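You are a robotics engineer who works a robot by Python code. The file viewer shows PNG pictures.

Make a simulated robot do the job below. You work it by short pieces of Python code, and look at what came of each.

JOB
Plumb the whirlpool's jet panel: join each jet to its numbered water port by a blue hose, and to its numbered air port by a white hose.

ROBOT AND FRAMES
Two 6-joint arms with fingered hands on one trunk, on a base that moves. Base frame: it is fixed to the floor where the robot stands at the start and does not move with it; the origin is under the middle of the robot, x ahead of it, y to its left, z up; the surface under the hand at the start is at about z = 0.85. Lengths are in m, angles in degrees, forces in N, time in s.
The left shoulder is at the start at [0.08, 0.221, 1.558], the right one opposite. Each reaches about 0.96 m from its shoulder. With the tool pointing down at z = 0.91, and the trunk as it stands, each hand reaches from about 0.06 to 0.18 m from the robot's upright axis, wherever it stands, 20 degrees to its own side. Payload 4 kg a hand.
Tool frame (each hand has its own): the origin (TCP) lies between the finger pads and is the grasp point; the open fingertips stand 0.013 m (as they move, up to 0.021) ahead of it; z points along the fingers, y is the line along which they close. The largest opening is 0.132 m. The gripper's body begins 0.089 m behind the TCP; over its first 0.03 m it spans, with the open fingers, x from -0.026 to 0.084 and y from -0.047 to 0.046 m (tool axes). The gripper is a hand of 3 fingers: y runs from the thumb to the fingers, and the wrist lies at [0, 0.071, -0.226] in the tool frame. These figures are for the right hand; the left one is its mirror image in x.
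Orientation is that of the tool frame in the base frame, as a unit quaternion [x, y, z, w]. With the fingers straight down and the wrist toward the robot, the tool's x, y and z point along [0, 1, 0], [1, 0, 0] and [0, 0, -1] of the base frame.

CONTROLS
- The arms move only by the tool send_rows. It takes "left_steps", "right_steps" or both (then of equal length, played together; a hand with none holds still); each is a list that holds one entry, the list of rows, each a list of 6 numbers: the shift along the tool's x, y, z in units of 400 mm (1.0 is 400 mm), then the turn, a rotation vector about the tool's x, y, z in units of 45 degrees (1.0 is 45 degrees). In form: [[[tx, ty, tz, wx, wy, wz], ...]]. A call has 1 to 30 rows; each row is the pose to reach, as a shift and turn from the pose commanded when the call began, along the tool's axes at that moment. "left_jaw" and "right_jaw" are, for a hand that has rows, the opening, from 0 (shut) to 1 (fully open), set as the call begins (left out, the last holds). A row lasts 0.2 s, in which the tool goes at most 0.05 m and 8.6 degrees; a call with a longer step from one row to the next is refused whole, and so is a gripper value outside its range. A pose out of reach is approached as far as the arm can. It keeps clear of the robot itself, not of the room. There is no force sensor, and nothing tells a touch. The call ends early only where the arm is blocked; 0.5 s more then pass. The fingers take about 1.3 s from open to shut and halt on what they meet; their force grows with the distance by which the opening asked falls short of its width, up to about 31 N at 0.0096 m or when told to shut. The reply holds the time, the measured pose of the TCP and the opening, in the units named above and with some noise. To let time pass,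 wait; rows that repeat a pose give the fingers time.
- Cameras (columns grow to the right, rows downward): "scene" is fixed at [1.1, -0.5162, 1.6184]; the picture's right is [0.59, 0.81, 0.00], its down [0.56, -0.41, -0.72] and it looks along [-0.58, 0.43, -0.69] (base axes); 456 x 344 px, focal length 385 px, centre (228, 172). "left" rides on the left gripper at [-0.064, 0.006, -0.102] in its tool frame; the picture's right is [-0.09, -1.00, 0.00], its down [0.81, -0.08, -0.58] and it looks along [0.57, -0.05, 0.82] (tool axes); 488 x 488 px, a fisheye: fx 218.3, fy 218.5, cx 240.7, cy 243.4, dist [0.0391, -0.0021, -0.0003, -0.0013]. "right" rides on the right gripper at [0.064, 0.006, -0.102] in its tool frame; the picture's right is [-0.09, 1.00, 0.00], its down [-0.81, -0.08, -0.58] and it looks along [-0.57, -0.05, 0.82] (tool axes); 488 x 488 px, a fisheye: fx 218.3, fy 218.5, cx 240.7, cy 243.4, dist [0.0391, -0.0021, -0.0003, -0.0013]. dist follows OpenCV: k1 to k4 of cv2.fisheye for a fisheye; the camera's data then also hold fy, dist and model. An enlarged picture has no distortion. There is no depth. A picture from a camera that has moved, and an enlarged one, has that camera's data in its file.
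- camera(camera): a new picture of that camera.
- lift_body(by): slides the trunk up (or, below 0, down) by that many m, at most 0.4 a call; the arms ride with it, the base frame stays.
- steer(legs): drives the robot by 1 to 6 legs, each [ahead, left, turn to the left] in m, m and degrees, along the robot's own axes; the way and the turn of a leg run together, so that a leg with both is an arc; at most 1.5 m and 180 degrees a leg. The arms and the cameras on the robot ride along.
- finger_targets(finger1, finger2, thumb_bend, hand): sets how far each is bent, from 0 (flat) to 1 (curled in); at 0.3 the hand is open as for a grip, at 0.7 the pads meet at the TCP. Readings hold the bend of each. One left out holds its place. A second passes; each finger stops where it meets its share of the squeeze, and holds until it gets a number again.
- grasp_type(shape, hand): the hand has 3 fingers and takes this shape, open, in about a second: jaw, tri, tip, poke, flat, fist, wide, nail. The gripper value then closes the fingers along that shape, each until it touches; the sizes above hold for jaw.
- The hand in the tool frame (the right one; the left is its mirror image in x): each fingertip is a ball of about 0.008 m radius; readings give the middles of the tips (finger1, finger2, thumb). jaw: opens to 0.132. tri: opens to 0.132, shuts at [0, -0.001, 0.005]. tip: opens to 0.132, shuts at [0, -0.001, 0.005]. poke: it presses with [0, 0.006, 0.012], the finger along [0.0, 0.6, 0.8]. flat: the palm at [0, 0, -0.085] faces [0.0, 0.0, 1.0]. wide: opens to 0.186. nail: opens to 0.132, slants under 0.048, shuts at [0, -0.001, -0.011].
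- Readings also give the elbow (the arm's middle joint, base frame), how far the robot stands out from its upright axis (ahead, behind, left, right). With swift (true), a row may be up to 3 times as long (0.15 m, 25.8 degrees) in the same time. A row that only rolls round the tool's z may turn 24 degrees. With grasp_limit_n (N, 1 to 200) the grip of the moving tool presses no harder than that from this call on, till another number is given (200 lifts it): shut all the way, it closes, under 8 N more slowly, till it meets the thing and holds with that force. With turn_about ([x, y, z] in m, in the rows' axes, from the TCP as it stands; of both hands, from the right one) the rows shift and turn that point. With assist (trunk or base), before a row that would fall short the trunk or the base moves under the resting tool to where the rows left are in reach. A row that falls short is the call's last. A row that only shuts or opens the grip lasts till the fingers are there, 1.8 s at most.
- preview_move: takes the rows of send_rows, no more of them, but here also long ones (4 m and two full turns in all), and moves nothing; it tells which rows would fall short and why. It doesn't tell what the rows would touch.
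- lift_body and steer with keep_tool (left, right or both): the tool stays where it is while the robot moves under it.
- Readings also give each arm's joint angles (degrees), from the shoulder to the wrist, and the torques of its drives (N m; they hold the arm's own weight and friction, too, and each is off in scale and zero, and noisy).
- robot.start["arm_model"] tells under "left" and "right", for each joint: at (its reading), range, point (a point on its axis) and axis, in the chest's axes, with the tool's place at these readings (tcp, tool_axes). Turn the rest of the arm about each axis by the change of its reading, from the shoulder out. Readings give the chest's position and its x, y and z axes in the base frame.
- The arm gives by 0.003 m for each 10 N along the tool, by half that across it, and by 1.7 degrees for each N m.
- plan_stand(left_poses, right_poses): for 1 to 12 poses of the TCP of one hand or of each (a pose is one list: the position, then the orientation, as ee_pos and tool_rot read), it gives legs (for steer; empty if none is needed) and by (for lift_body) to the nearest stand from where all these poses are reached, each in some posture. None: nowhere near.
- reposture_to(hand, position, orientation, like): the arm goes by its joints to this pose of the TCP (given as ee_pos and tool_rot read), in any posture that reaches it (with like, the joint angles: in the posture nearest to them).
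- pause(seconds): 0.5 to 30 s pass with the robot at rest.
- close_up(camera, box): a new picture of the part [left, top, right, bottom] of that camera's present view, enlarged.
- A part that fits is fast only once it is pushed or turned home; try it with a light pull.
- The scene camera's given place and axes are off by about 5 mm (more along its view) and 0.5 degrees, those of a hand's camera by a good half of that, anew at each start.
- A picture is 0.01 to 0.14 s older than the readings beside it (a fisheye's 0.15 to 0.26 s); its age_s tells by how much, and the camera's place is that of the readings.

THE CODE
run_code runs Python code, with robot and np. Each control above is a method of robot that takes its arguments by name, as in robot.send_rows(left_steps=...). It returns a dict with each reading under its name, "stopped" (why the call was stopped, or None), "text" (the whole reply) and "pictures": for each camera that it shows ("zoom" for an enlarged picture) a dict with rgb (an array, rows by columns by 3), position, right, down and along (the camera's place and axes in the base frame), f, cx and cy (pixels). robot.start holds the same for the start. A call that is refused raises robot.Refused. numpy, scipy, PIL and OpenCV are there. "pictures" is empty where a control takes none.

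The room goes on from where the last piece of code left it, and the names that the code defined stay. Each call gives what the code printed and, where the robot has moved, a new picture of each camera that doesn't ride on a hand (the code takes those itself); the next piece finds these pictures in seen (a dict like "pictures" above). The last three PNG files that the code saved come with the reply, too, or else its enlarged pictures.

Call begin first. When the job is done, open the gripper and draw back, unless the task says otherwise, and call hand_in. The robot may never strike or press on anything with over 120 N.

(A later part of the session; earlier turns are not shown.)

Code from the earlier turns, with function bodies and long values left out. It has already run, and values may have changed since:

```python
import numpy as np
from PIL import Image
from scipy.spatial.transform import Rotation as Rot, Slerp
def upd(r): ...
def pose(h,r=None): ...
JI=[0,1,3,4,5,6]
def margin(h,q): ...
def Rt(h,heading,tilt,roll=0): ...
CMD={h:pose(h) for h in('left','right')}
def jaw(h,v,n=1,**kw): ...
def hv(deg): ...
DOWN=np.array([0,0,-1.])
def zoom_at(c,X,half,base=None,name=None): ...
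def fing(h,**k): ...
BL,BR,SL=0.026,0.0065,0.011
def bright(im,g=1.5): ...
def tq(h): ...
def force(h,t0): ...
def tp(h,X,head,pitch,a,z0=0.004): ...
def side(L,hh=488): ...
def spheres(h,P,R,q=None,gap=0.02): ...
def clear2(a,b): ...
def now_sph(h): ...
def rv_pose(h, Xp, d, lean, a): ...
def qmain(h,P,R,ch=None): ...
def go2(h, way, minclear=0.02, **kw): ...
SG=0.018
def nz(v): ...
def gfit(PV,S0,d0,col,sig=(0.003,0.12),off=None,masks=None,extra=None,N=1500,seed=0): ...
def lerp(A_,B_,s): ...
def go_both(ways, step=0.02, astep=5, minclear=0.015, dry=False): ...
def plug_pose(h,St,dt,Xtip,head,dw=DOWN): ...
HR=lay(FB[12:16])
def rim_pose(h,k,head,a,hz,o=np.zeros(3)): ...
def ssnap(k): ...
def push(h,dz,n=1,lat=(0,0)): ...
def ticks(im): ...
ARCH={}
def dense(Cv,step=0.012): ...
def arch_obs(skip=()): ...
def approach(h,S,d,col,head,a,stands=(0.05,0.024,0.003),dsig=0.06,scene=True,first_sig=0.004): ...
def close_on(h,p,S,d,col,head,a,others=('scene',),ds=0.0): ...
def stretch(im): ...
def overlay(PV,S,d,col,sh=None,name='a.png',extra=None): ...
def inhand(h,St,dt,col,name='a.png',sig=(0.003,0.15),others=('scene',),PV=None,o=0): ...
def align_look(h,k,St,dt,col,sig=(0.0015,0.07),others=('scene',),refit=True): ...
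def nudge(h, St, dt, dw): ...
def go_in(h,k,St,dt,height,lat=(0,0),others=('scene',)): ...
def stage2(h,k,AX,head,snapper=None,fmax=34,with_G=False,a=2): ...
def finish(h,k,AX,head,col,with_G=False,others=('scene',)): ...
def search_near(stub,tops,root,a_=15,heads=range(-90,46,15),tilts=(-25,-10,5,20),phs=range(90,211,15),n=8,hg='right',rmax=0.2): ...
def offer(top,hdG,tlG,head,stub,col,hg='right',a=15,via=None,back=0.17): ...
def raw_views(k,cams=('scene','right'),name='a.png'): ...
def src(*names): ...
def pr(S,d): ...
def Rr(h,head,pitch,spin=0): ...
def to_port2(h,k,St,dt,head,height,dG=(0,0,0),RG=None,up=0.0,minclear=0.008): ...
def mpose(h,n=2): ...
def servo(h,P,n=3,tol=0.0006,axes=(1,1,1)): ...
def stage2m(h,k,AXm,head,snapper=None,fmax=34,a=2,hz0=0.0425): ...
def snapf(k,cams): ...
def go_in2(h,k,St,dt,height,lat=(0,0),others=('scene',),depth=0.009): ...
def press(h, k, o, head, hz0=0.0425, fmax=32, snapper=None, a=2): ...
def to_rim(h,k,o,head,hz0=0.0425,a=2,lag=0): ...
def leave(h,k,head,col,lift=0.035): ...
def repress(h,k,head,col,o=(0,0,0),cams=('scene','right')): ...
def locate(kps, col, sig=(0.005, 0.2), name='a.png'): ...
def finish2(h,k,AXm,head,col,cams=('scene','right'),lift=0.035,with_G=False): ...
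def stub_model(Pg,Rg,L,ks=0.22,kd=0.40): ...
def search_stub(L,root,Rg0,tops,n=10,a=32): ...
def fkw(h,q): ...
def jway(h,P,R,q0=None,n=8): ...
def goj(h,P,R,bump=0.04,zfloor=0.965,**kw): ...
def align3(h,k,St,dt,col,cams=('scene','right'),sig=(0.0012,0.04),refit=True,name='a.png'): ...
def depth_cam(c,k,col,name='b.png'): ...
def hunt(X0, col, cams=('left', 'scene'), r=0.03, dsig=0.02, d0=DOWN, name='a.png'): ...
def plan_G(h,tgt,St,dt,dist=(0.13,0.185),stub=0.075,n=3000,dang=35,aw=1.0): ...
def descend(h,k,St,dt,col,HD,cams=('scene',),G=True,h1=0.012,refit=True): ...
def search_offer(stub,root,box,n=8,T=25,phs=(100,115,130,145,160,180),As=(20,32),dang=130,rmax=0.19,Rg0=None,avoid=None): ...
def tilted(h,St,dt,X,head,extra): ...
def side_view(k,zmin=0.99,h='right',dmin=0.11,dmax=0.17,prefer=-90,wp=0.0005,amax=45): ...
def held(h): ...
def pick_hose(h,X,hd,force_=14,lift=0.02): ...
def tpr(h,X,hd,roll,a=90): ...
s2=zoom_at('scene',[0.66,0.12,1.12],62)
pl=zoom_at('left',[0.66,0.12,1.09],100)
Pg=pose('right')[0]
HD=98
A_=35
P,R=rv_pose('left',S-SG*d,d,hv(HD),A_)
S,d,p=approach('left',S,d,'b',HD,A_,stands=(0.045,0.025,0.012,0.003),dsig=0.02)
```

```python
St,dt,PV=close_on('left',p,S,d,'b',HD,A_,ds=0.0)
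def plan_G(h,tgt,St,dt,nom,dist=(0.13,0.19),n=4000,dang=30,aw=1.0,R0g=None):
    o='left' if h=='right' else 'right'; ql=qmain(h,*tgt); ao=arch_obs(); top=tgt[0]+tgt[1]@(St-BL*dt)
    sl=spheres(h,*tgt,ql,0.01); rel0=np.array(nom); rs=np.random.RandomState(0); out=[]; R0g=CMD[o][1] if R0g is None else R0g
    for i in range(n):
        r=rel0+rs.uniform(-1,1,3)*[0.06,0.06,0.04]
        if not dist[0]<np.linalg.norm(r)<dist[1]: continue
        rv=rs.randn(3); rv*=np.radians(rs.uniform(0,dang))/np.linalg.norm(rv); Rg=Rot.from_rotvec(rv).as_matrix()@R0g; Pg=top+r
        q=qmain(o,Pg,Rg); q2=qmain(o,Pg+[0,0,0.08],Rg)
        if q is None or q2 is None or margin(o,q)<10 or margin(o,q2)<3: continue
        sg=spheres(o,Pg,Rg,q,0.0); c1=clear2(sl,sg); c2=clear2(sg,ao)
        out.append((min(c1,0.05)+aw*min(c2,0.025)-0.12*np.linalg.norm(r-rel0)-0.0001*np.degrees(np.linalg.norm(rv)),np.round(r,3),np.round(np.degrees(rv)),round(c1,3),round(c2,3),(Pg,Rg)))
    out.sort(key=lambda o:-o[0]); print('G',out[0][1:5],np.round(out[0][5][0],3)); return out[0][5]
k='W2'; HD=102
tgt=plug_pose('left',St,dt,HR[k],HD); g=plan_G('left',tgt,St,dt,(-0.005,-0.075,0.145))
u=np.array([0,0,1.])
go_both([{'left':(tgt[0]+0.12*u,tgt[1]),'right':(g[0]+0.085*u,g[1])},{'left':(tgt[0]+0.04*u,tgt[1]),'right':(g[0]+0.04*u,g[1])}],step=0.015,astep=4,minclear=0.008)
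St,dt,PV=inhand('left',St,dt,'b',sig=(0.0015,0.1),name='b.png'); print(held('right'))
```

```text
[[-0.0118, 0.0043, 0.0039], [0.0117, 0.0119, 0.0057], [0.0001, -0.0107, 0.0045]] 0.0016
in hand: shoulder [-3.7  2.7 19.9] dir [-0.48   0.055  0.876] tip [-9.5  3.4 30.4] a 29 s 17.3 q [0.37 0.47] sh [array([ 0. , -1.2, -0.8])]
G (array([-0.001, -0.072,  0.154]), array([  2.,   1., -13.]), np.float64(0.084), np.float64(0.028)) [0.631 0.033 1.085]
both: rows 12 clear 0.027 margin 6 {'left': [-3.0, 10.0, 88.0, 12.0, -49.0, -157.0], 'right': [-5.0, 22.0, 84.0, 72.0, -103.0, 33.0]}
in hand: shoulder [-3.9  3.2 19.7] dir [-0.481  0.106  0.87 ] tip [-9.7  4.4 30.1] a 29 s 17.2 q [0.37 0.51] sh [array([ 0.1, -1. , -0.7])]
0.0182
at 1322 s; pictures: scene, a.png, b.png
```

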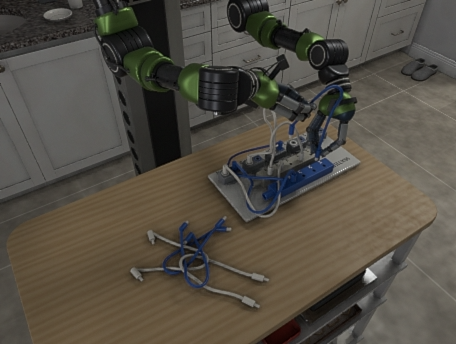

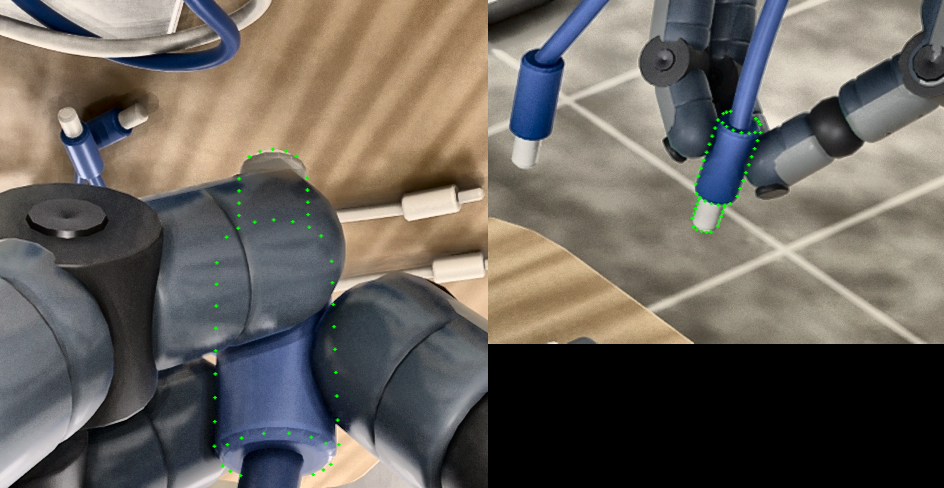

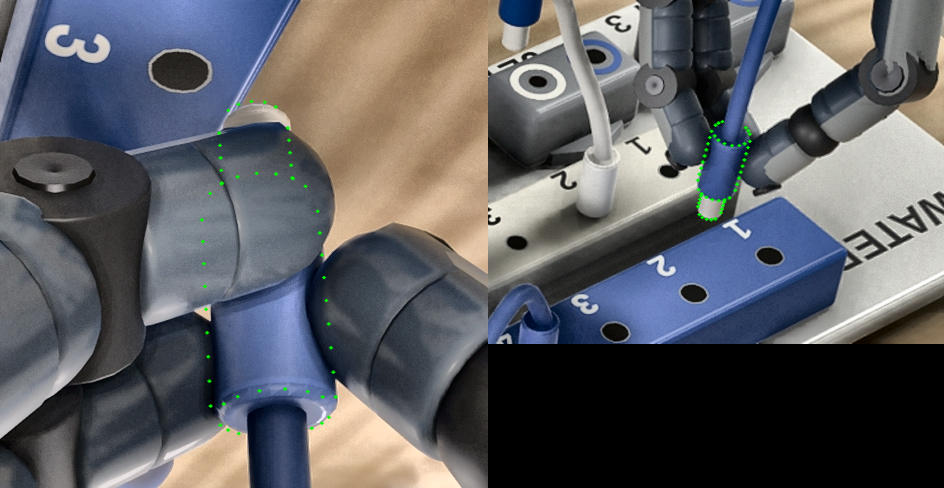

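```python
err,d=descend('left',k,St,dt,'b',HD)
```

```text
both: rows 3 clear 0.084 margin 13 {'left': [-4.0, 9.0, 84.0, 10.0, -41.0, -156.0], 'right': [-5.0, 20.0, 80.0, 71.0, -102.0, 25.0]}
[('left', [1.4, 0.2, 1.3], 3, True), ('scene', [0.2, 0.1, -0.0], 3, True)]
tip-hole: kinematic [0.9 2.  9.4] fitted [1.7 1.  8.6] tilt [-0.5  1.4] [0.39 0.51]
both: rows 1 clear 0.084 margin 14 {'left': [-3.0, 8.0, 84.0, 13.0, -39.0, -157.0], 'right': [-5.0, 20.0, 81.0, 69.0, -101.0, 25.0]}
[('left', [1.9, -0.4, 1.1], 1, False), ('scene', [0.0, 0.0, 0.0], 2, False)]
tip-hole: kinematic [-0.8  1.3  4.4] fitted [0.  0.2 3. ] tilt [-0.   0.3] [0.4  0.45]
at 1325 s; pictures: scene, c.png, a.png, b.png
```

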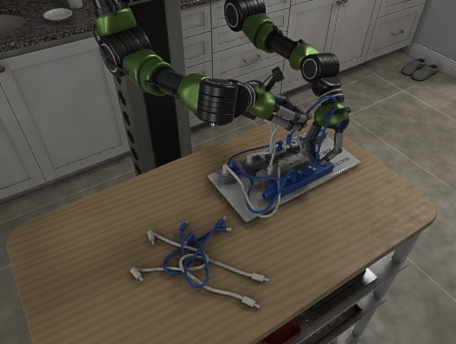

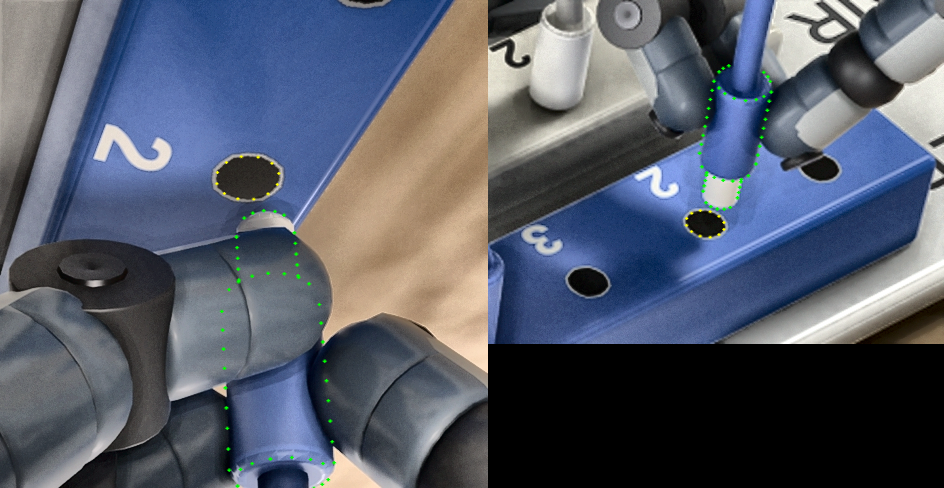

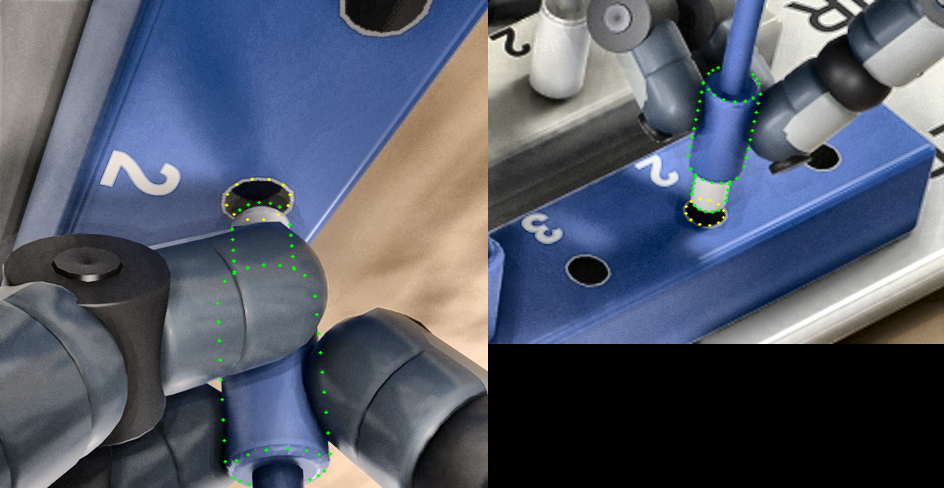

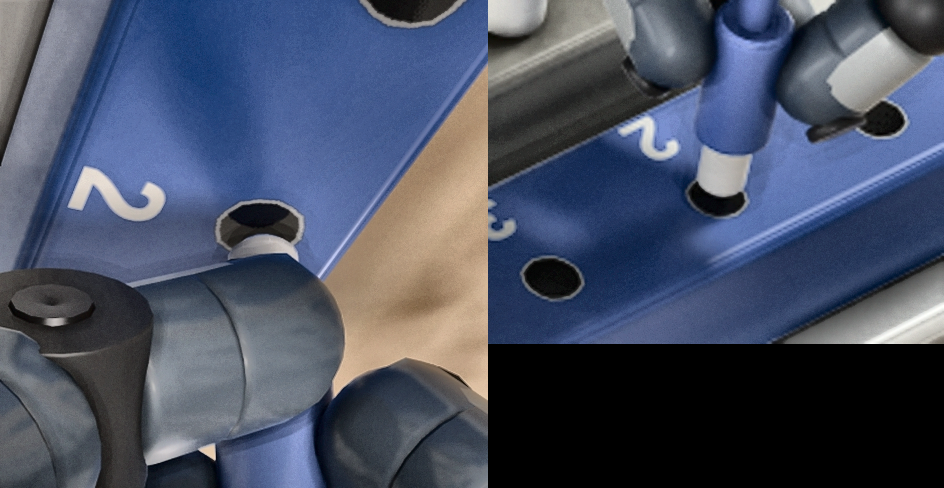

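```python
AXm=go_in2('left',k,St,dt,0.003,lat=(0,-0.0002))
```

```text
stage1 (cmd, meas, F) [(1.5, 1.0, 0.9), (4.0, 1.6, 3.7), (6.5, 3.6, 5.4), (9.0, 5.1, 6.0)]
axis (measured) [-1.2 -0.6  3.8]
at 1329 s; pictures: scene, b.png
```

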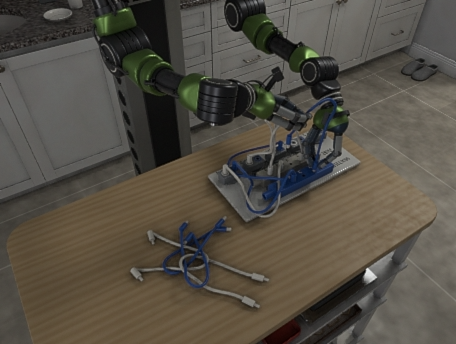

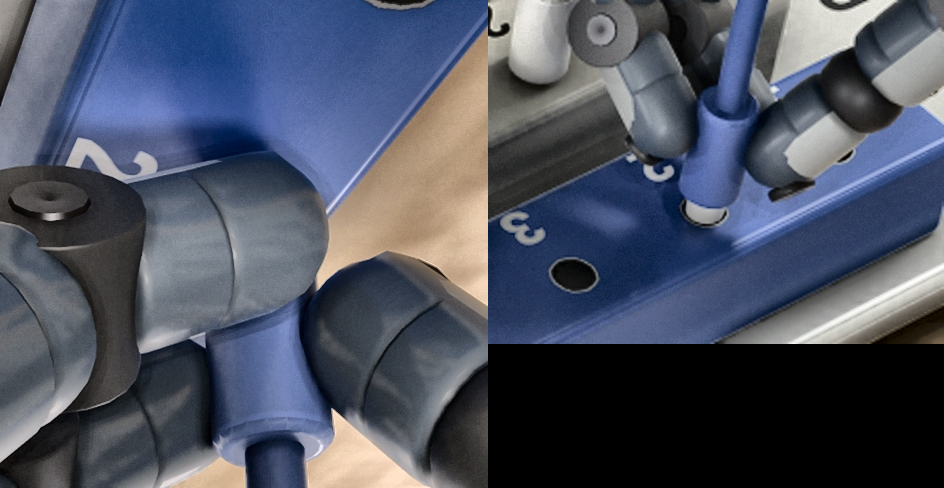

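```python
def press(h,k,o,head,hz0=0.0425,fmax=28,snapper=None,a=2):
    P,R=rim_pose(h,k,head,a,hz0,np.asarray(o)*[1,1,0]); L=[]
    for trial in range(3):
        fing(h,finger1=0.705,finger2=0.705,thumb_bend=0.72)
        if snapper and trial==0: L.append(snapper())
        z0=pose(h)[0][2]; hz1=hz0+z0-P[2]; t0=tq(h); log=[]; push(h,0.005,2); c=0.005; F=0; n=0; lat=np.zeros(2)
        wig=[(-0.0012,0),(0,0.0012),(0.0012,0),(0,-0.0012)]
        while True:
            e=(P-pose(h)[0])[:2]; w=np.zeros(2)
            if F>19: w=np.array(wig[n%4]); n+=1
            dz=0.0025 if F<19 else (0.0012 if F<fmax-4 else 0.0)
            st=np.clip(0.8*(e+w),-0.003,0.003); lat+=st
            push(h,dz,1,st); c+=dz
            F=float(force(h,t0)[2]); hz=hz1-(z0-pose(h)[0][2]); log.append((round(hz*1000,1),round(F),*np.round((pose(h)[0]-P)[:2]*1000,1).tolist()))
            if hz<0.0308 and F>20 or F>fmax+4 or c>0.031 or hz<0.0275 or n>3: break
        print('press (tips above face, F, x, y)',[tuple(map(float,l)) for l in log])
        ok=hz<0.0308
        if snapper and (ok or trial==2): L.append(snapper())
        push(h,-(c-0.002),4,-lat); fing(h,finger1=0.60,finger2=0.60,thumb_bend=0.60)
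        if ok: break
        servo(h,P)
    return L
S,d,PV=finish2('left',k,AXm,HD,'b',cams=('scene',),with_G=True)
s2=zoom_at('scene',[0.6,0.05,1.0],60); Image.fromarray(ticks(bright(s2['rgb'],1.5))).save('c.png'); print(pose('right'),held('right'))
```

```text
G aside 0.01
both: rows 8 clear 0.020 margin 13 {'left': [-14.0, 19.0, 77.0, -18.0, -60.0, -149.0], 'right': [-4.0, 20.0, 78.0, 69.0, -102.0, 22.0]}
servo [-1.6 -0.4  1.4]
press (tips above face, F, x, y) [(38.3, 8.0, 0.6, -0.5), (37.3, 11.0, 1.6, -1.1), (36.7, 10.0, -0.2, 0.6), (34.8, 15.0, 1.0, -0.6), (32.1, 13.0, -0.8, 1.0), (31.1, 15.0, -0.3, 0.6), (29.6, 20.0, 0.2, 0.5), (29.6, 21.0, 0.3, 0.4)]
W2 shoulder above face 0.1 mm tilt [-0.8  1.8] [0.39 0.34] ['A1', 'W1', 'W3']
(array([0.6249, 0.0242, 1.0778]), array([[ 0.1986,  0.8707,  0.4499],
       [ 0.4165, -0.4905,  0.7654],
       [ 0.8872,  0.0353, -0.4601]])) 0.01795
at 1349 s; pictures: scene, b.png, a.png, c.png
```

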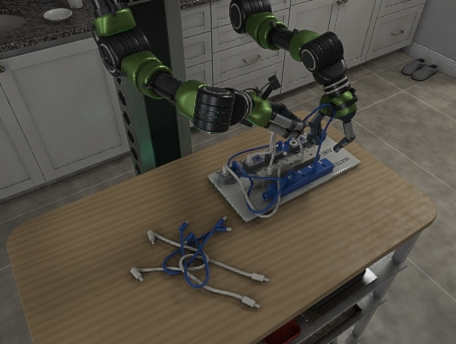

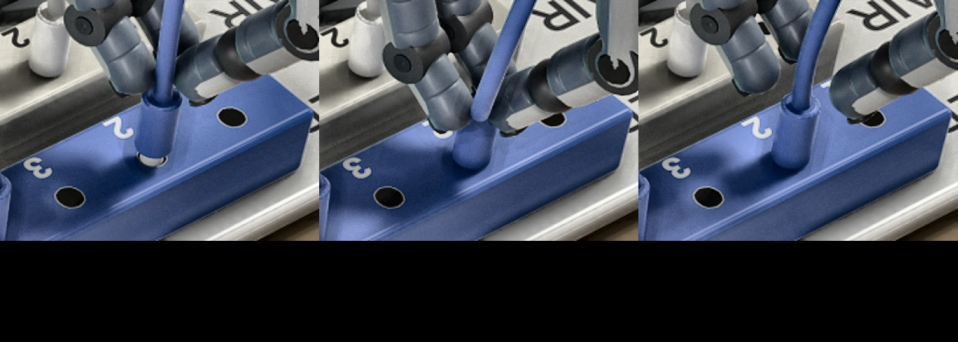

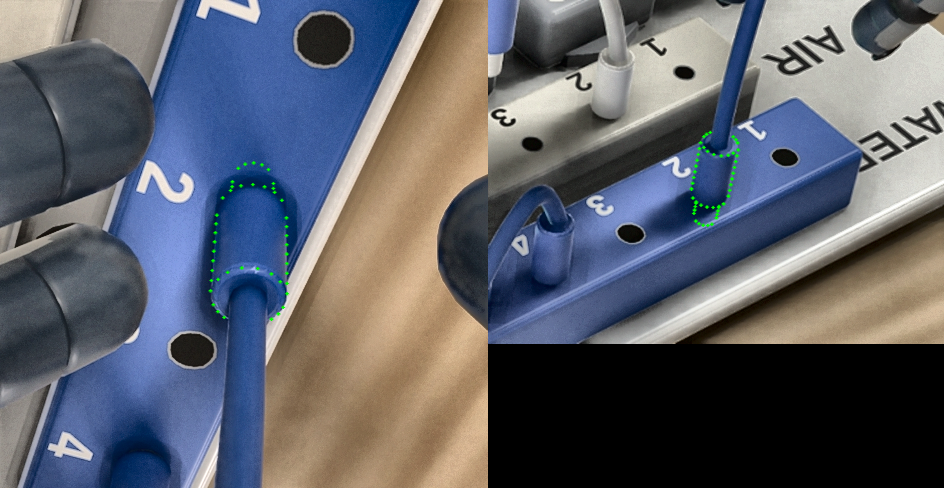

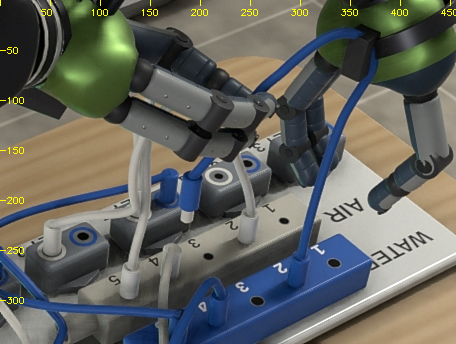

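```python
P,R=CMD['left']; go2('left',[(P+0.05*hv(HD)+[0,0,0.02],R),tp('left',[0.64,0.25,1.06],108,90,35)],step=0.03,jaw=0.6)
P,R=CMD['right']; go2('right',[(P+[0.025,0,0.03],R),(np.array([0.69,0.04,1.12]),Rt('right',45,50))],step=0.015)
upd(robot.pause(seconds=1.5)); Pg,Rg=pose('right')
S,d=hunt(Pg+Rg@np.array([-0.06,-0.012,0.003])-[0,0,BL],'b',r=0.02)
stub=Rg.T@(S-BL*d-Pg); print('stub',stub)
OUT=search_offer(stub,'W2',((0.62,-0.02,1.02),(0.70,0.10,1.12)),phs=(100,110,120,130,145),As=(18,26),T=25,rmax=0.19)
```

```text
left at [0.6396 0.2533 1.0614] err mm [ 0.3  1.1 -1.9] ang 0.5 gap 0.0801 q [  16.   16.   96.   27.  -68. -165.]
right at [0.689  0.0384 1.1206] err mm [-1.  -1.6  0.6] ang 0.4 gap 0.0 q [ -9.  27.  82.  60. -93.  47.]
S [0.6568 0.0303 1.0376] d [-0.0013  0.0004 -1.    ] [0.59 0.51] from G [-0.0322 -0.0085 -0.083 ]
stub [-0.0622 -0.0169  0.0142]
(np.float64(0.0529), [0.622, 0.094, 1.061], [0.681, 0.068, 1.077], 53, [0.25, 0.7, -0.67], 130, 18, [0.031, 0.027, 0.072, 0.173], 0, 38, 36)
(np.float64(0.0527), [0.641, 0.086, 1.034], [0.702, 0.074, 1.056], 45, [0.16, 0.73, -0.66], 145, 18, [0.033, 0.014, 0.094, 0.171], 2, 27, 33)
(np.float64(0.0527), [0.639, 0.096, 1.037], [0.683, 0.049, 1.021], 93, [0.03, 0.6, -0.8], 110, 18, [0.03, 0.028, 0.055, 0.134], 3, 55, 28)
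(np.float64(0.0527), [0.663, 0.098, 1.021], [0.713, 0.056, 1.013], 79, [0.32, 0.81, -0.49], 120, 18, [0.03, 0.036, 0.047, 0.153], 6, 29, 40)
(np.float64(0.0525), [0.639, 0.077, 1.053], [0.701, 0.062, 1.067], 52, [0.1, 0.68, -0.72], 145, 18, [0.032, 0.017, 0.094, 0.177], 5, 29, 30)
(np.float64(0.0525), [0.65, 0.088, 1.036], [0.703, 0.05, 1.034], 73, [0.24, 0.74, -0.63], 120, 18, [0.03, 0.029, 0.066, 0.16], 2, 48, 41)
(np.float64(0.0524), [0.621, 0.086, 1.06], [0.675, 0.049, 1.066], 67, [0.36, 0.86, -0.37], 130, 18, [0.031, 0.019, 0.055, 0.166], 10, 38, 36)
(np.float64(0.0524), [0.647, 0.084, 1.026], [0.697, 0.041, 1.028], 73, [0.3, 0.63, -0.72], 120, 18, [0.03, 0.02, 0.062, 0.159], 8, 55, 42)
at 1355 s; pictures: scene, a.png
```

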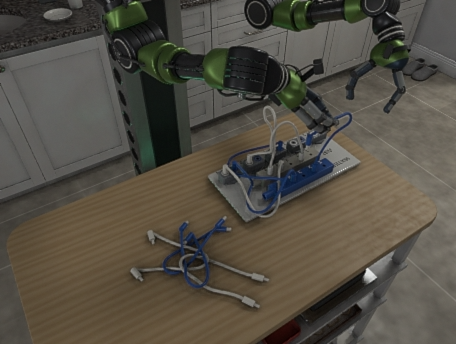

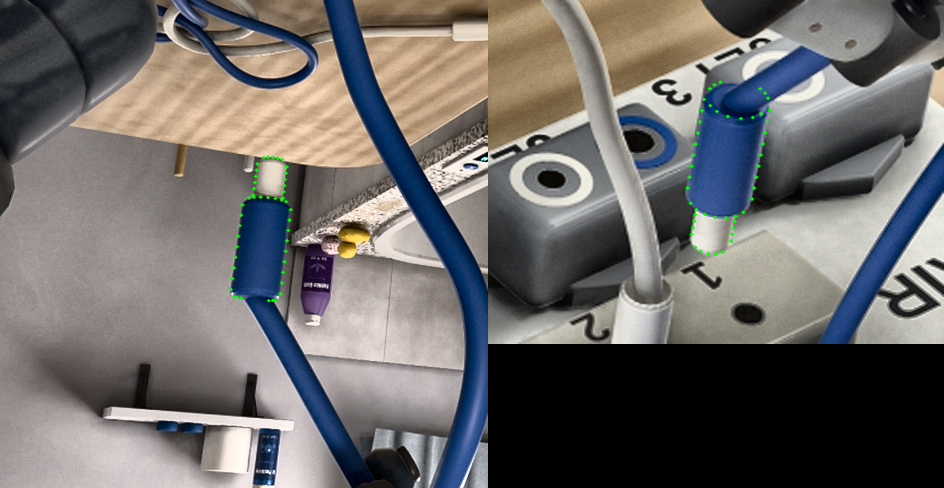

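```python
def do_offer(o,col,shift=(0,0,0),HD=None,A_=None,cams=('left',)):
    top=np.array(o[1])+shift; Pg1,Rg1=o[11]+shift,o[12]; HD=o[5] if HD is None else HD; A_=o[6] if A_ is None else A_
    P,R=rv_pose('left',top-[0,0,BL-SG],DOWN,hv(HD),A_)
    mid=lerp(CMD['right'],(Pg1,Rg1),0.5)
    go2('right',[(mid[0]+[0,0,0.01],mid[1]),(Pg1,Rg1)],step=0.015,astep=5)
    go2('left',(P+0.07*hv(HD),R),step=0.03,jaw=0.25); upd(robot.pause(seconds=1.5))
    pl=zoom_at('left',top-[0,0,0.015],65)
    S,d,sh,q=gfit([pl],top-[0,0,BL],DOWN,col,(0.008,0.02),N=3000); print('plug',S,d,q,'vs expected',np.round((S-top+[0,0,BL])*1000),'hose heading',np.degrees(np.arctan2(*(pose('right')[0]-S)[1::-1])))
    overlay([pl,zoom_at('scene',top-[0,0,0.03],55)],S,d,col,extra=lambda im,p,i:im.__setitem__(slice(None),ticks(im)))
    return S,d
HD=130; A_=18
S,d=do_offer(OUT[0],'b',shift=np.array([0.012,0,0]))
```

```text
right at [0.692  0.0664 1.0773] err mm [-0.8 -1.9 -0. ] ang 0.3 gap 0.0 q [ -8.  31.  61.  85. -77.  76.]
left at [0.5896 0.1506 1.0566] err mm [-1.3 -0.2 -0.2] ang 0.3 gap 0.035 q [  -9.    8.  110.  -20.  -79. -128.]
plug [0.6364 0.0942 1.0352] [-0.0048  0.0054 -1.    ] [0.63] vs expected [2. 0. 0.] hose heading -25.295068062220718
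at 1361 s; pictures: scene, a.png
```

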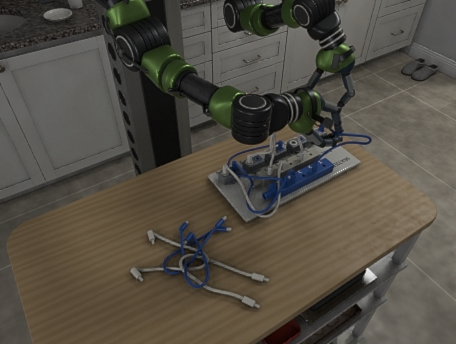

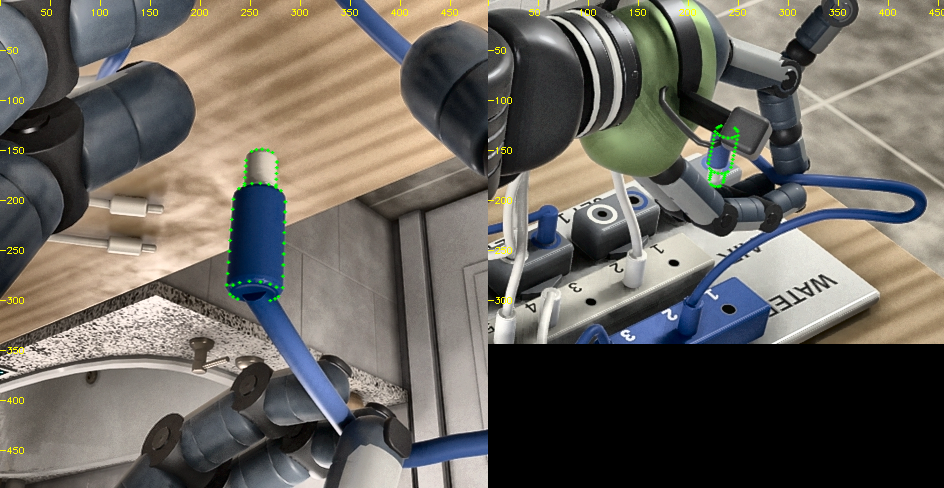

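```python
A_=22
S,d,p=approach('left',S,d,'b',HD,A_,stands=(0.035,0.014,0.003),dsig=0.02,scene=False)
print(clear2(now_sph('left'),now_sph('right')))
```

```text
0.035 [0.6352 0.094  1.0345] [-0.01  0.01 -1.  ] moved [-1.3 -0.2 -0.7] [0.64]
0.014 [0.6359 0.0947 1.0344] [-0.01  0.01 -1.  ] moved [ 0.8  0.7 -0.1] [0.68 0.64]
0.003 [0.6343 0.0944 1.0333] [-0.01  0.01 -1.  ] moved [-1.6 -0.3 -1.1] [0.67 0.67]
in tool (array([0.0019, 0.0044, 0.0053]), array([-0.3758, -0.0023,  0.9267]))
0.03226761976535662
at 1367 s; pictures: scene, a.png
```

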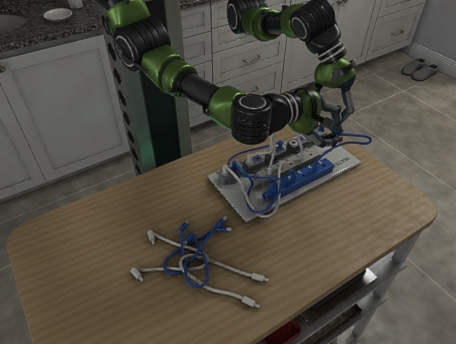

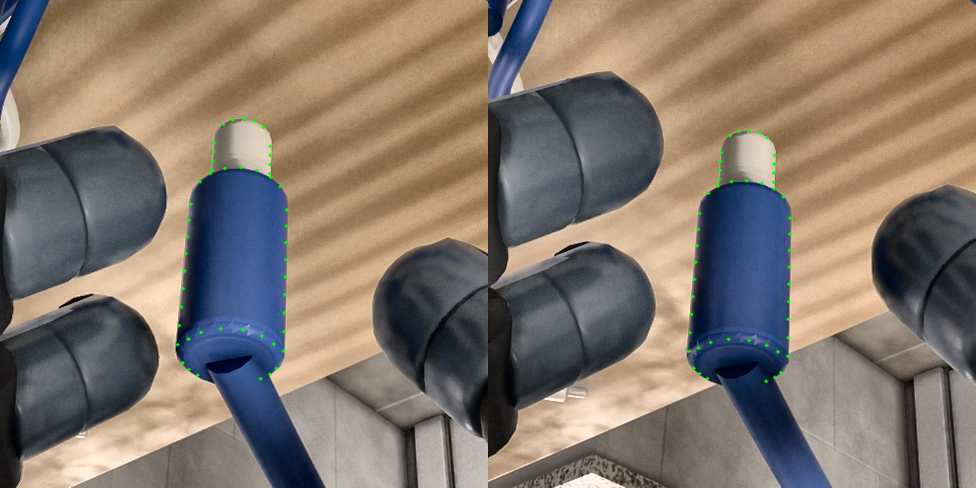

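```python
def let_go(park=(0.58,-0.30,1.14)):
    jaw('right',0.16,n=4)
    P,R=CMD['right']; aw=nz((P-pose('left')[0])*[1,1,0])
    go2('right',[(P-0.025*R[:,2]+0.004*aw,R),(P-0.07*R[:,2]+0.02*aw+[0,0,0.01],R)],step=0.012,minclear=0.0,quiet=True)
St,dt,PV=close_on('left',p,S,d,'b',HD,A_,others=(),ds=0.0)
let_go()
P,R=CMD['right']; go2('right',(P+[0,-0.12,0.04],R),step=0.03)
goj('right',np.array([0.60,-0.32,1.14]),Rt('right',-40,5),bump=0.02,jaw=0.8)
St,dt,PV=inhand('left',St,dt,'b',name='b.png',sig=(0.003,0.15))
s2=zoom_at('scene',[0.60,0.05,1.0],62); Image.fromarray(ticks(bright(s2['rgb'],1.5))).save('c.png')
```

```text
[[-0.0122, 0.0102, 0.0059], [0.0115, 0.0059, 0.0043], [-0.0006, -0.0104, 0.0041]] 0.0037
in hand: shoulder [-4.3 -0.5 18.2] dir [-0.219 -0.203  0.955] tip [-6.9 -3.  29.7] a 13 s 14.2 q [0.53] sh []
right at [ 0.6912 -0.1101  1.1752] err mm [-1.6 -0.7  0.8] ang 0.4 gap 0.0217 q [ 10.  32.  75.  87. -96.  90.]
right at [ 0.6009 -0.3203  1.1394] err mm [ 0.9 -0.3 -0.6] ang 0.2 gap 0.1068 q [  17.   24.  105.   36. -103.  127.]
in hand: shoulder [-4.  -0.3 18. ] dir [-0.202 -0.218  0.955] tip [-6.5 -2.9 29.5] a 12 s 13.9 q [0.54 0.38] sh [array([-0.4, -0.4,  0.1])]
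at 1381 s; pictures: scene, a.png, b.png, c.png
```

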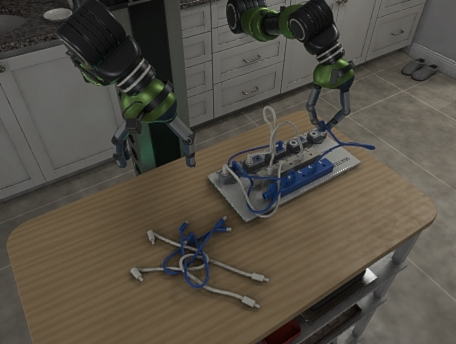

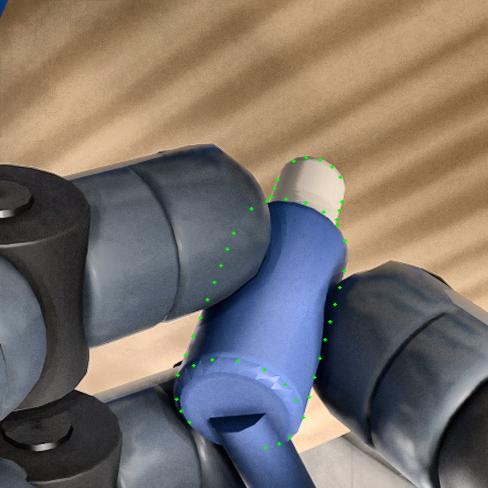

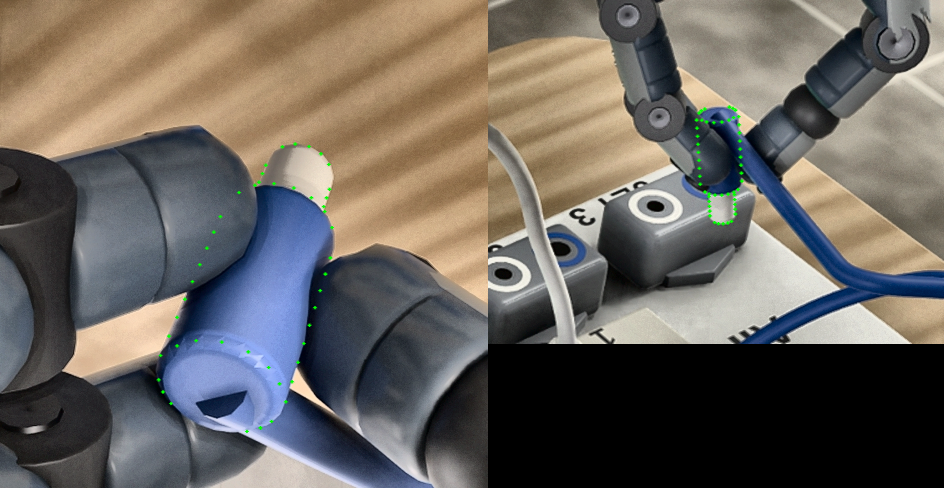

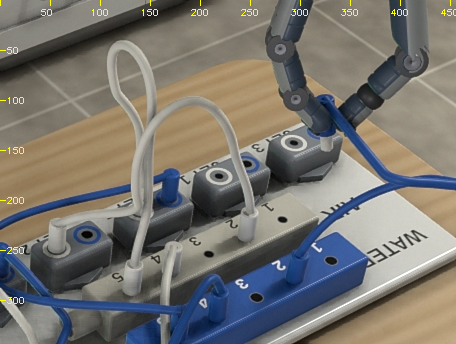

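```python
k='J2w'; HD=108; ao=arch_obs()
W=[tilted('left',St,dt,[0.66,0.01,1.04],125,8),tilted('left',St,dt,[0.60,-0.07,1.05],118,8),tilted('left',St,dt,[0.52,-0.075,1.03],112,5),tilted('left',St,dt,[0.47,-0.045,0.99],HD,0),tilted('left',St,dt,[0.472,0.005,0.95],HD,0),tilted('left',St,dt,HR[k]+[0,0,0.035],HD,0)]
for w in W:
    q=qmain('left',*w); sp=spheres('left',*w,q,0.005); print(np.round(w[0],3),np.round(q[JI]),round(margin('left',q)),{kk:round(float(clear2(sp,(dense(v),np.full(len(dense(v)),0.003)))),3) for kk,v in ARCH.items()})
go2('left',W[:3],step=0.015,astep=4)
St,dt,PV=inhand('left',St,dt,'b',name='b.png',sig=(0.003,0.15))
s2=zoom_at('scene',[0.58,0.02,1.0],66); Image.fromarray(ticks(bright(s2['rgb'],1.5))).save('c.png')
```

```text
[0.661 0.015 1.07 ] [ -16.   28.   84.  -10.  -81. -125.] 34 {'W4': 0.1, 'A4': 0.123, 'W5': 0.133, 'A5': 0.06, 'A2': 0.045}
[ 0.602 -0.065  1.08 ] [ -26.   25.   90.  -11.  -84. -124.] 31 {'W4': 0.117, 'A4': 0.133, 'W5': 0.137, 'A5': 0.055, 'A2': 0.051}
[ 0.523 -0.072  1.06 ] [ -31.   17.  101.  -12.  -88. -126.] 27 {'W4': 0.122, 'A4': 0.124, 'W5': 0.118, 'A5': 0.042, 'A2': 0.049}
[ 0.474 -0.044  1.02 ] [ -32.    9.  105.  -13.  -88. -130.] 27 {'W4': 0.086, 'A4': 0.096, 'W5': 0.089, 'A5': 0.013, 'A2': 0.044}
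[0.476 0.006 0.98 ] [ -26.    5.  104.  -11.  -81. -134.] 34 {'W4': 0.077, 'A4': 0.086, 'W5': 0.049, 'A5': -0.006, 'A2': 0.044}
[0.509 0.012 0.959] [ -23.    8.   96.  -10.  -76. -136.] 36 {'W4': 0.061, 'A4': 0.048, 'W5': 0.029, 'A5': -0.012, 'A2': 0.009}
left at [ 0.5205 -0.0711  1.0577] err mm [-2.1  0.4 -2.3] ang 0.3 gap 0.0031 q [ -31.   16.  101.  -12.  -88. -126.]
in hand: shoulder [-4.6 -0.7 17.6] dir [-0.256 -0.272  0.928] tip [-7.7 -4.  28.7] a 15 s 13.9 q [0.54 0.41] sh [array([-1.5,  0.5,  1.5])]
at 1386 s; pictures: scene, b.png, c.png
```

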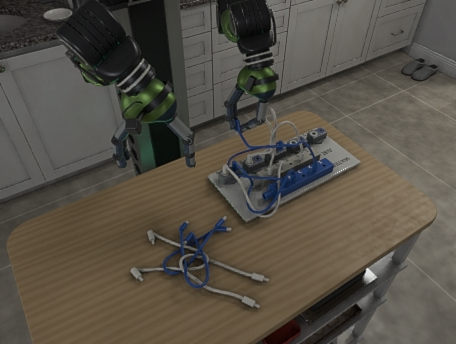

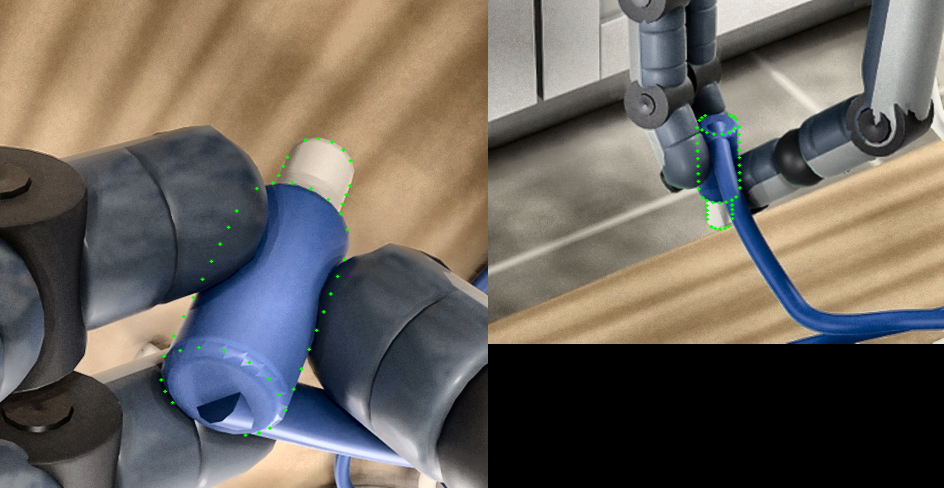

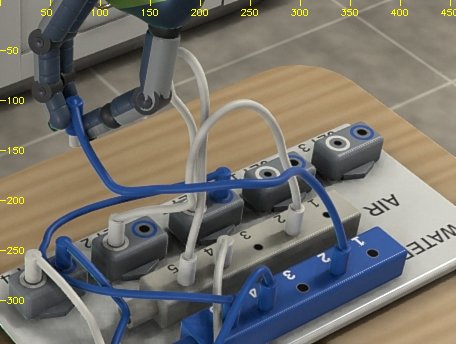

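```python
W=[tilted('left',St,dt,[0.483,-0.045,0.99],HD,0),tilted('left',St,dt,[0.48,0.003,0.95],HD,0),tilted('left',St,dt,HR[k]+[0,0,0.035],HD,0)]
go2('left',W,step=0.01,astep=3)
VP=side_view(k,zmin=0.985,dmin=0.14,dmax=0.23,prefer=-115,wp=0.002,amax=55)
goj('right',VP[0]+[0,-0.05,0.02],VP[1],bump=0.03,jaw=1.0); go2('right',VP)
St,dt,PV=inhand('left',St,dt,'b',name='a.png',others=('scene','right'),sig=(0.003,0.15)); print(pose('left')[1]@dt)
Image.fromarray(side([ticks(bright(zoom_at(c,HR[k]+[0.02,0.0,0.03],80 if c!='scene' else 55)['rgb'],1.3)) for c in ('left','scene','right')])).save('b.png')
```

```text
left at [0.5088 0.0137 0.9572] err mm [-0.5  1.  -1. ] ang 0.3 gap 0.0024 q [ -21.    8.   96.   -4.  -76. -138.]
(np.float64(0.31433381491965495), array([ 0.358 , -0.0735,  0.985 ]), -60, -50, -116, 25, 54)
right at [ 0.3574 -0.1213  1.0056] err mm [-0.6  2.2  0.6] ang 0.3 gap 0.132 q [ 16. -11. 110.  61. -93. 160.]
right at [ 0.3585 -0.0712  0.9845] err mm [ 0.5  2.3 -0.5] ang 0.3 gap 0.132 q [  7. -12. 108.  59. -83. 162.]
in hand: shoulder [-4.1  0.9 18.7] dir [-0.193 -0.207  0.959] tip [-6.4 -1.5 30.2] a 11 s 14.6 q [0.34 0.37 0.32] sh [array([-0.5, -0.6,  0. ]), array([-3. , -1.4,  1.3])]
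[-0.0482 -0.0802 -0.9956]
at 1396 s; pictures: scene, a.png, b.png
```

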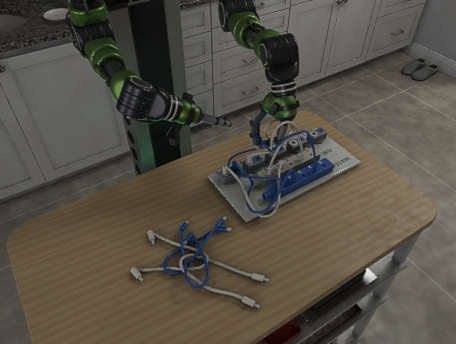

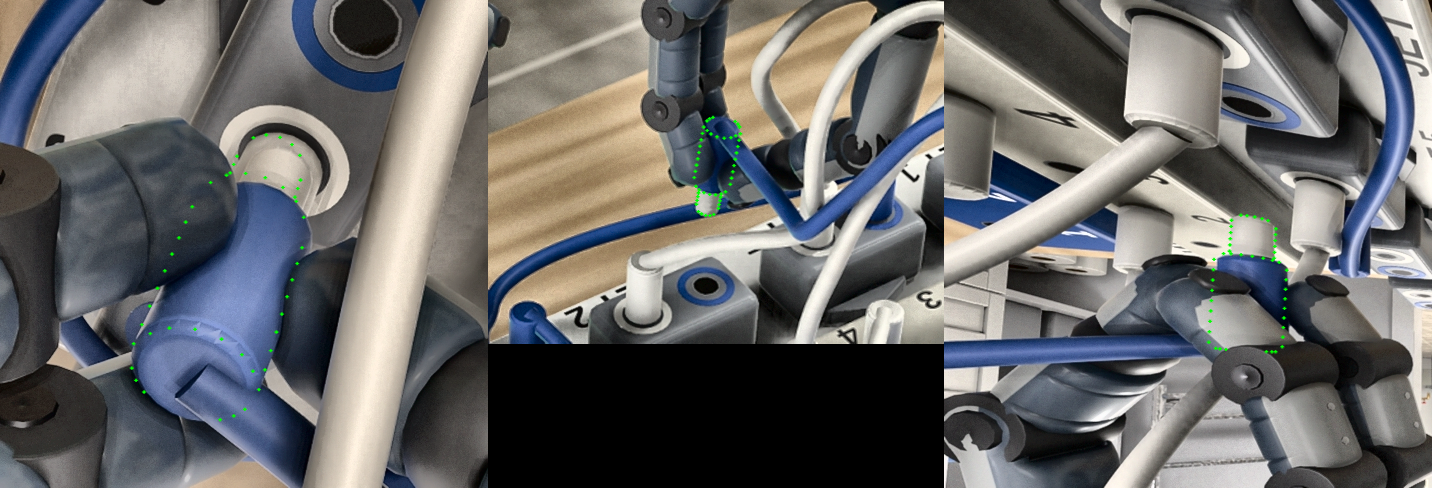

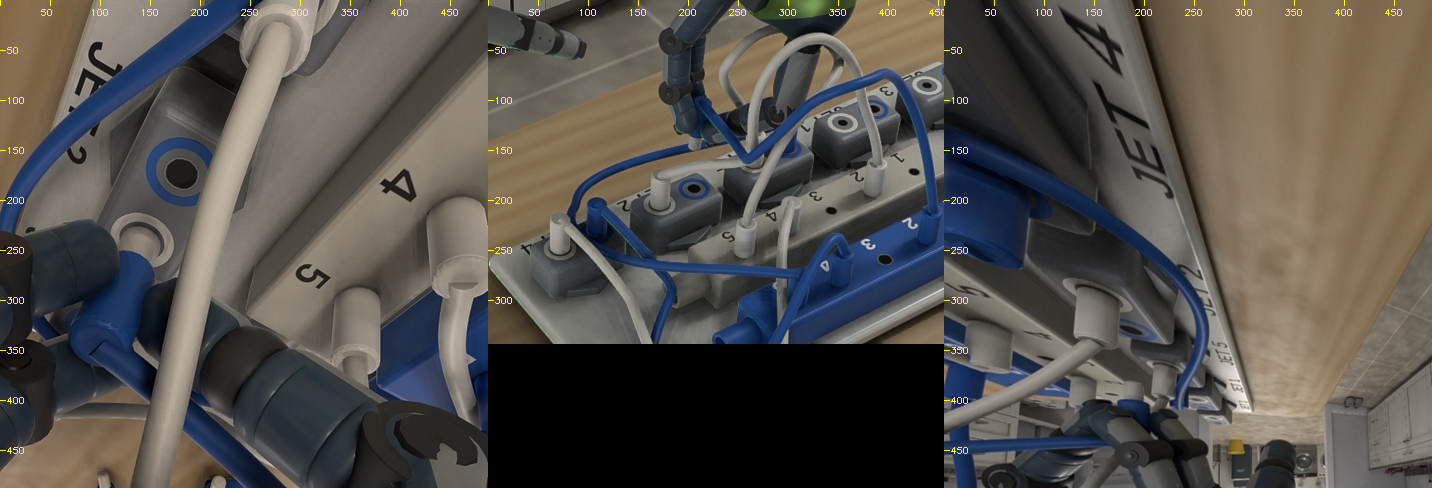

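```python
err,d=descend('left',k,St,dt,'b',HD,cams=('scene','right'),G=False,h1=0.014)
```

```text
[('left', [1.5, 0.2, -0.1], 1, True), ('scene', [0.1, 0.1, -0.0], 3, True), ('right', [-0.9, 2.4, 0.9], 2, True)]
tip-hole: kinematic [ 0.1  0.7 12.8] fitted [ 1.5 -0.2 13.3] tilt [ 1.2 -1.6] [0.44 0.24 0.3 ]
[('left', [0.0, 0.0, 0.0], 0, False), ('scene', [0.0, 0.0, -0.0], 2, False), ('right', [-1.6, 1.6, 1.2], 1, False)]
tip-hole: kinematic [0.9 0.7 2.4] fitted [0.4 0.8 3.1] tilt [-2.   1.4] [0.39 0.32 0.29]
at 1399 s; pictures: scene, c.png, a.png, b.png
```

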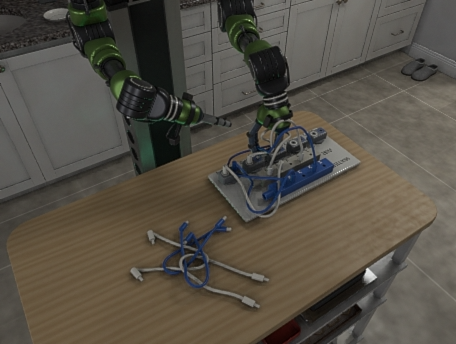

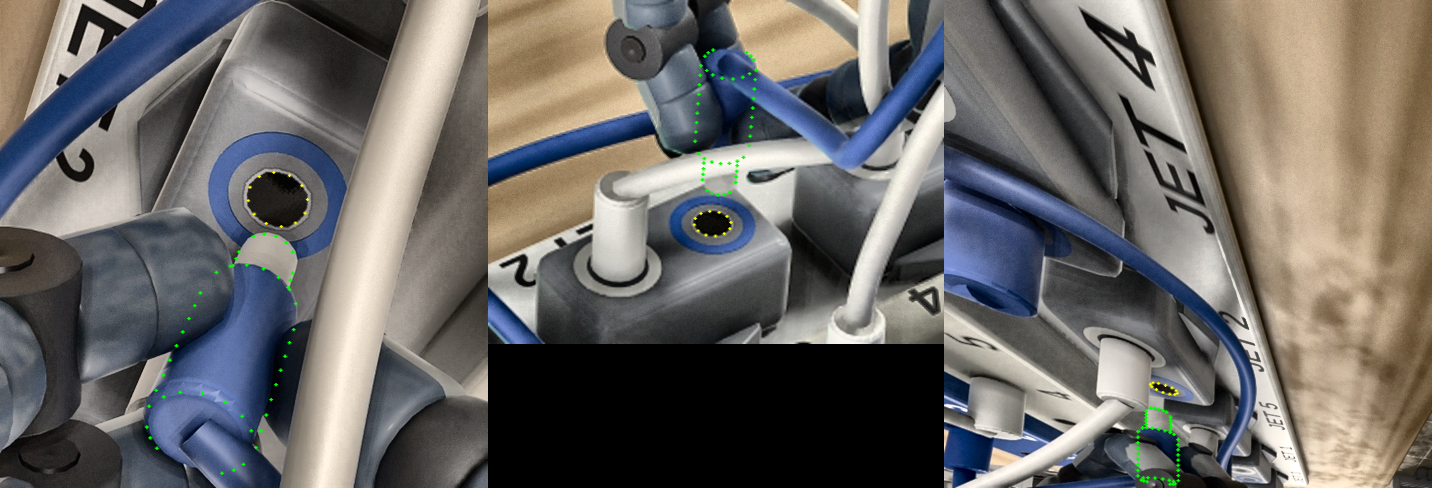

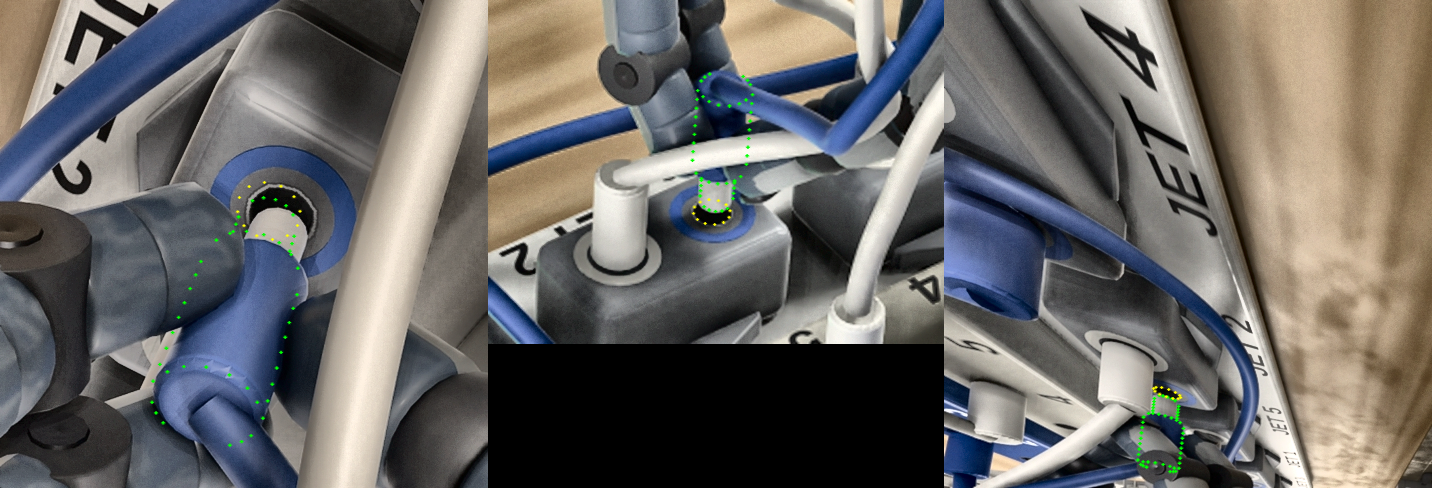

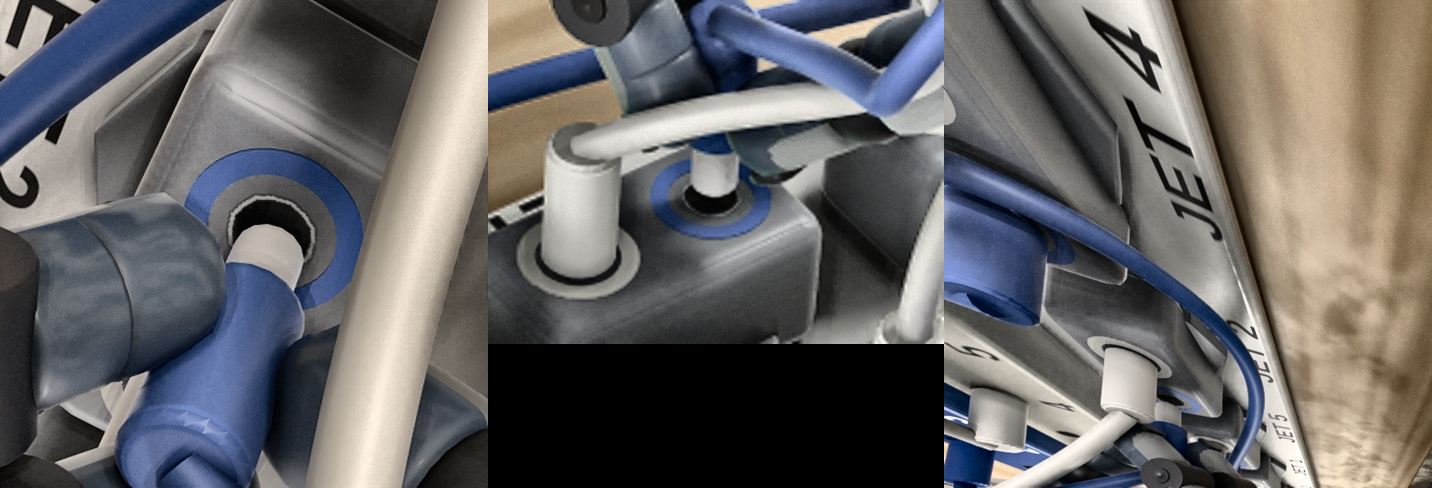

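```python
AXm=go_in2('left',k,St,dt,0.0032,lat=(0,-0.0003),others=('scene','right'))
```

```text
stage1 (cmd, meas, F) [(1.5, 1.3, 1.5), (4.0, 3.2, 2.5), (6.5, 4.4, 3.9), (9.0, 5.7, 5.7)]
axis (measured) [-1.3 -0.7  2.1]
at 1404 s; pictures: scene, b.png
```

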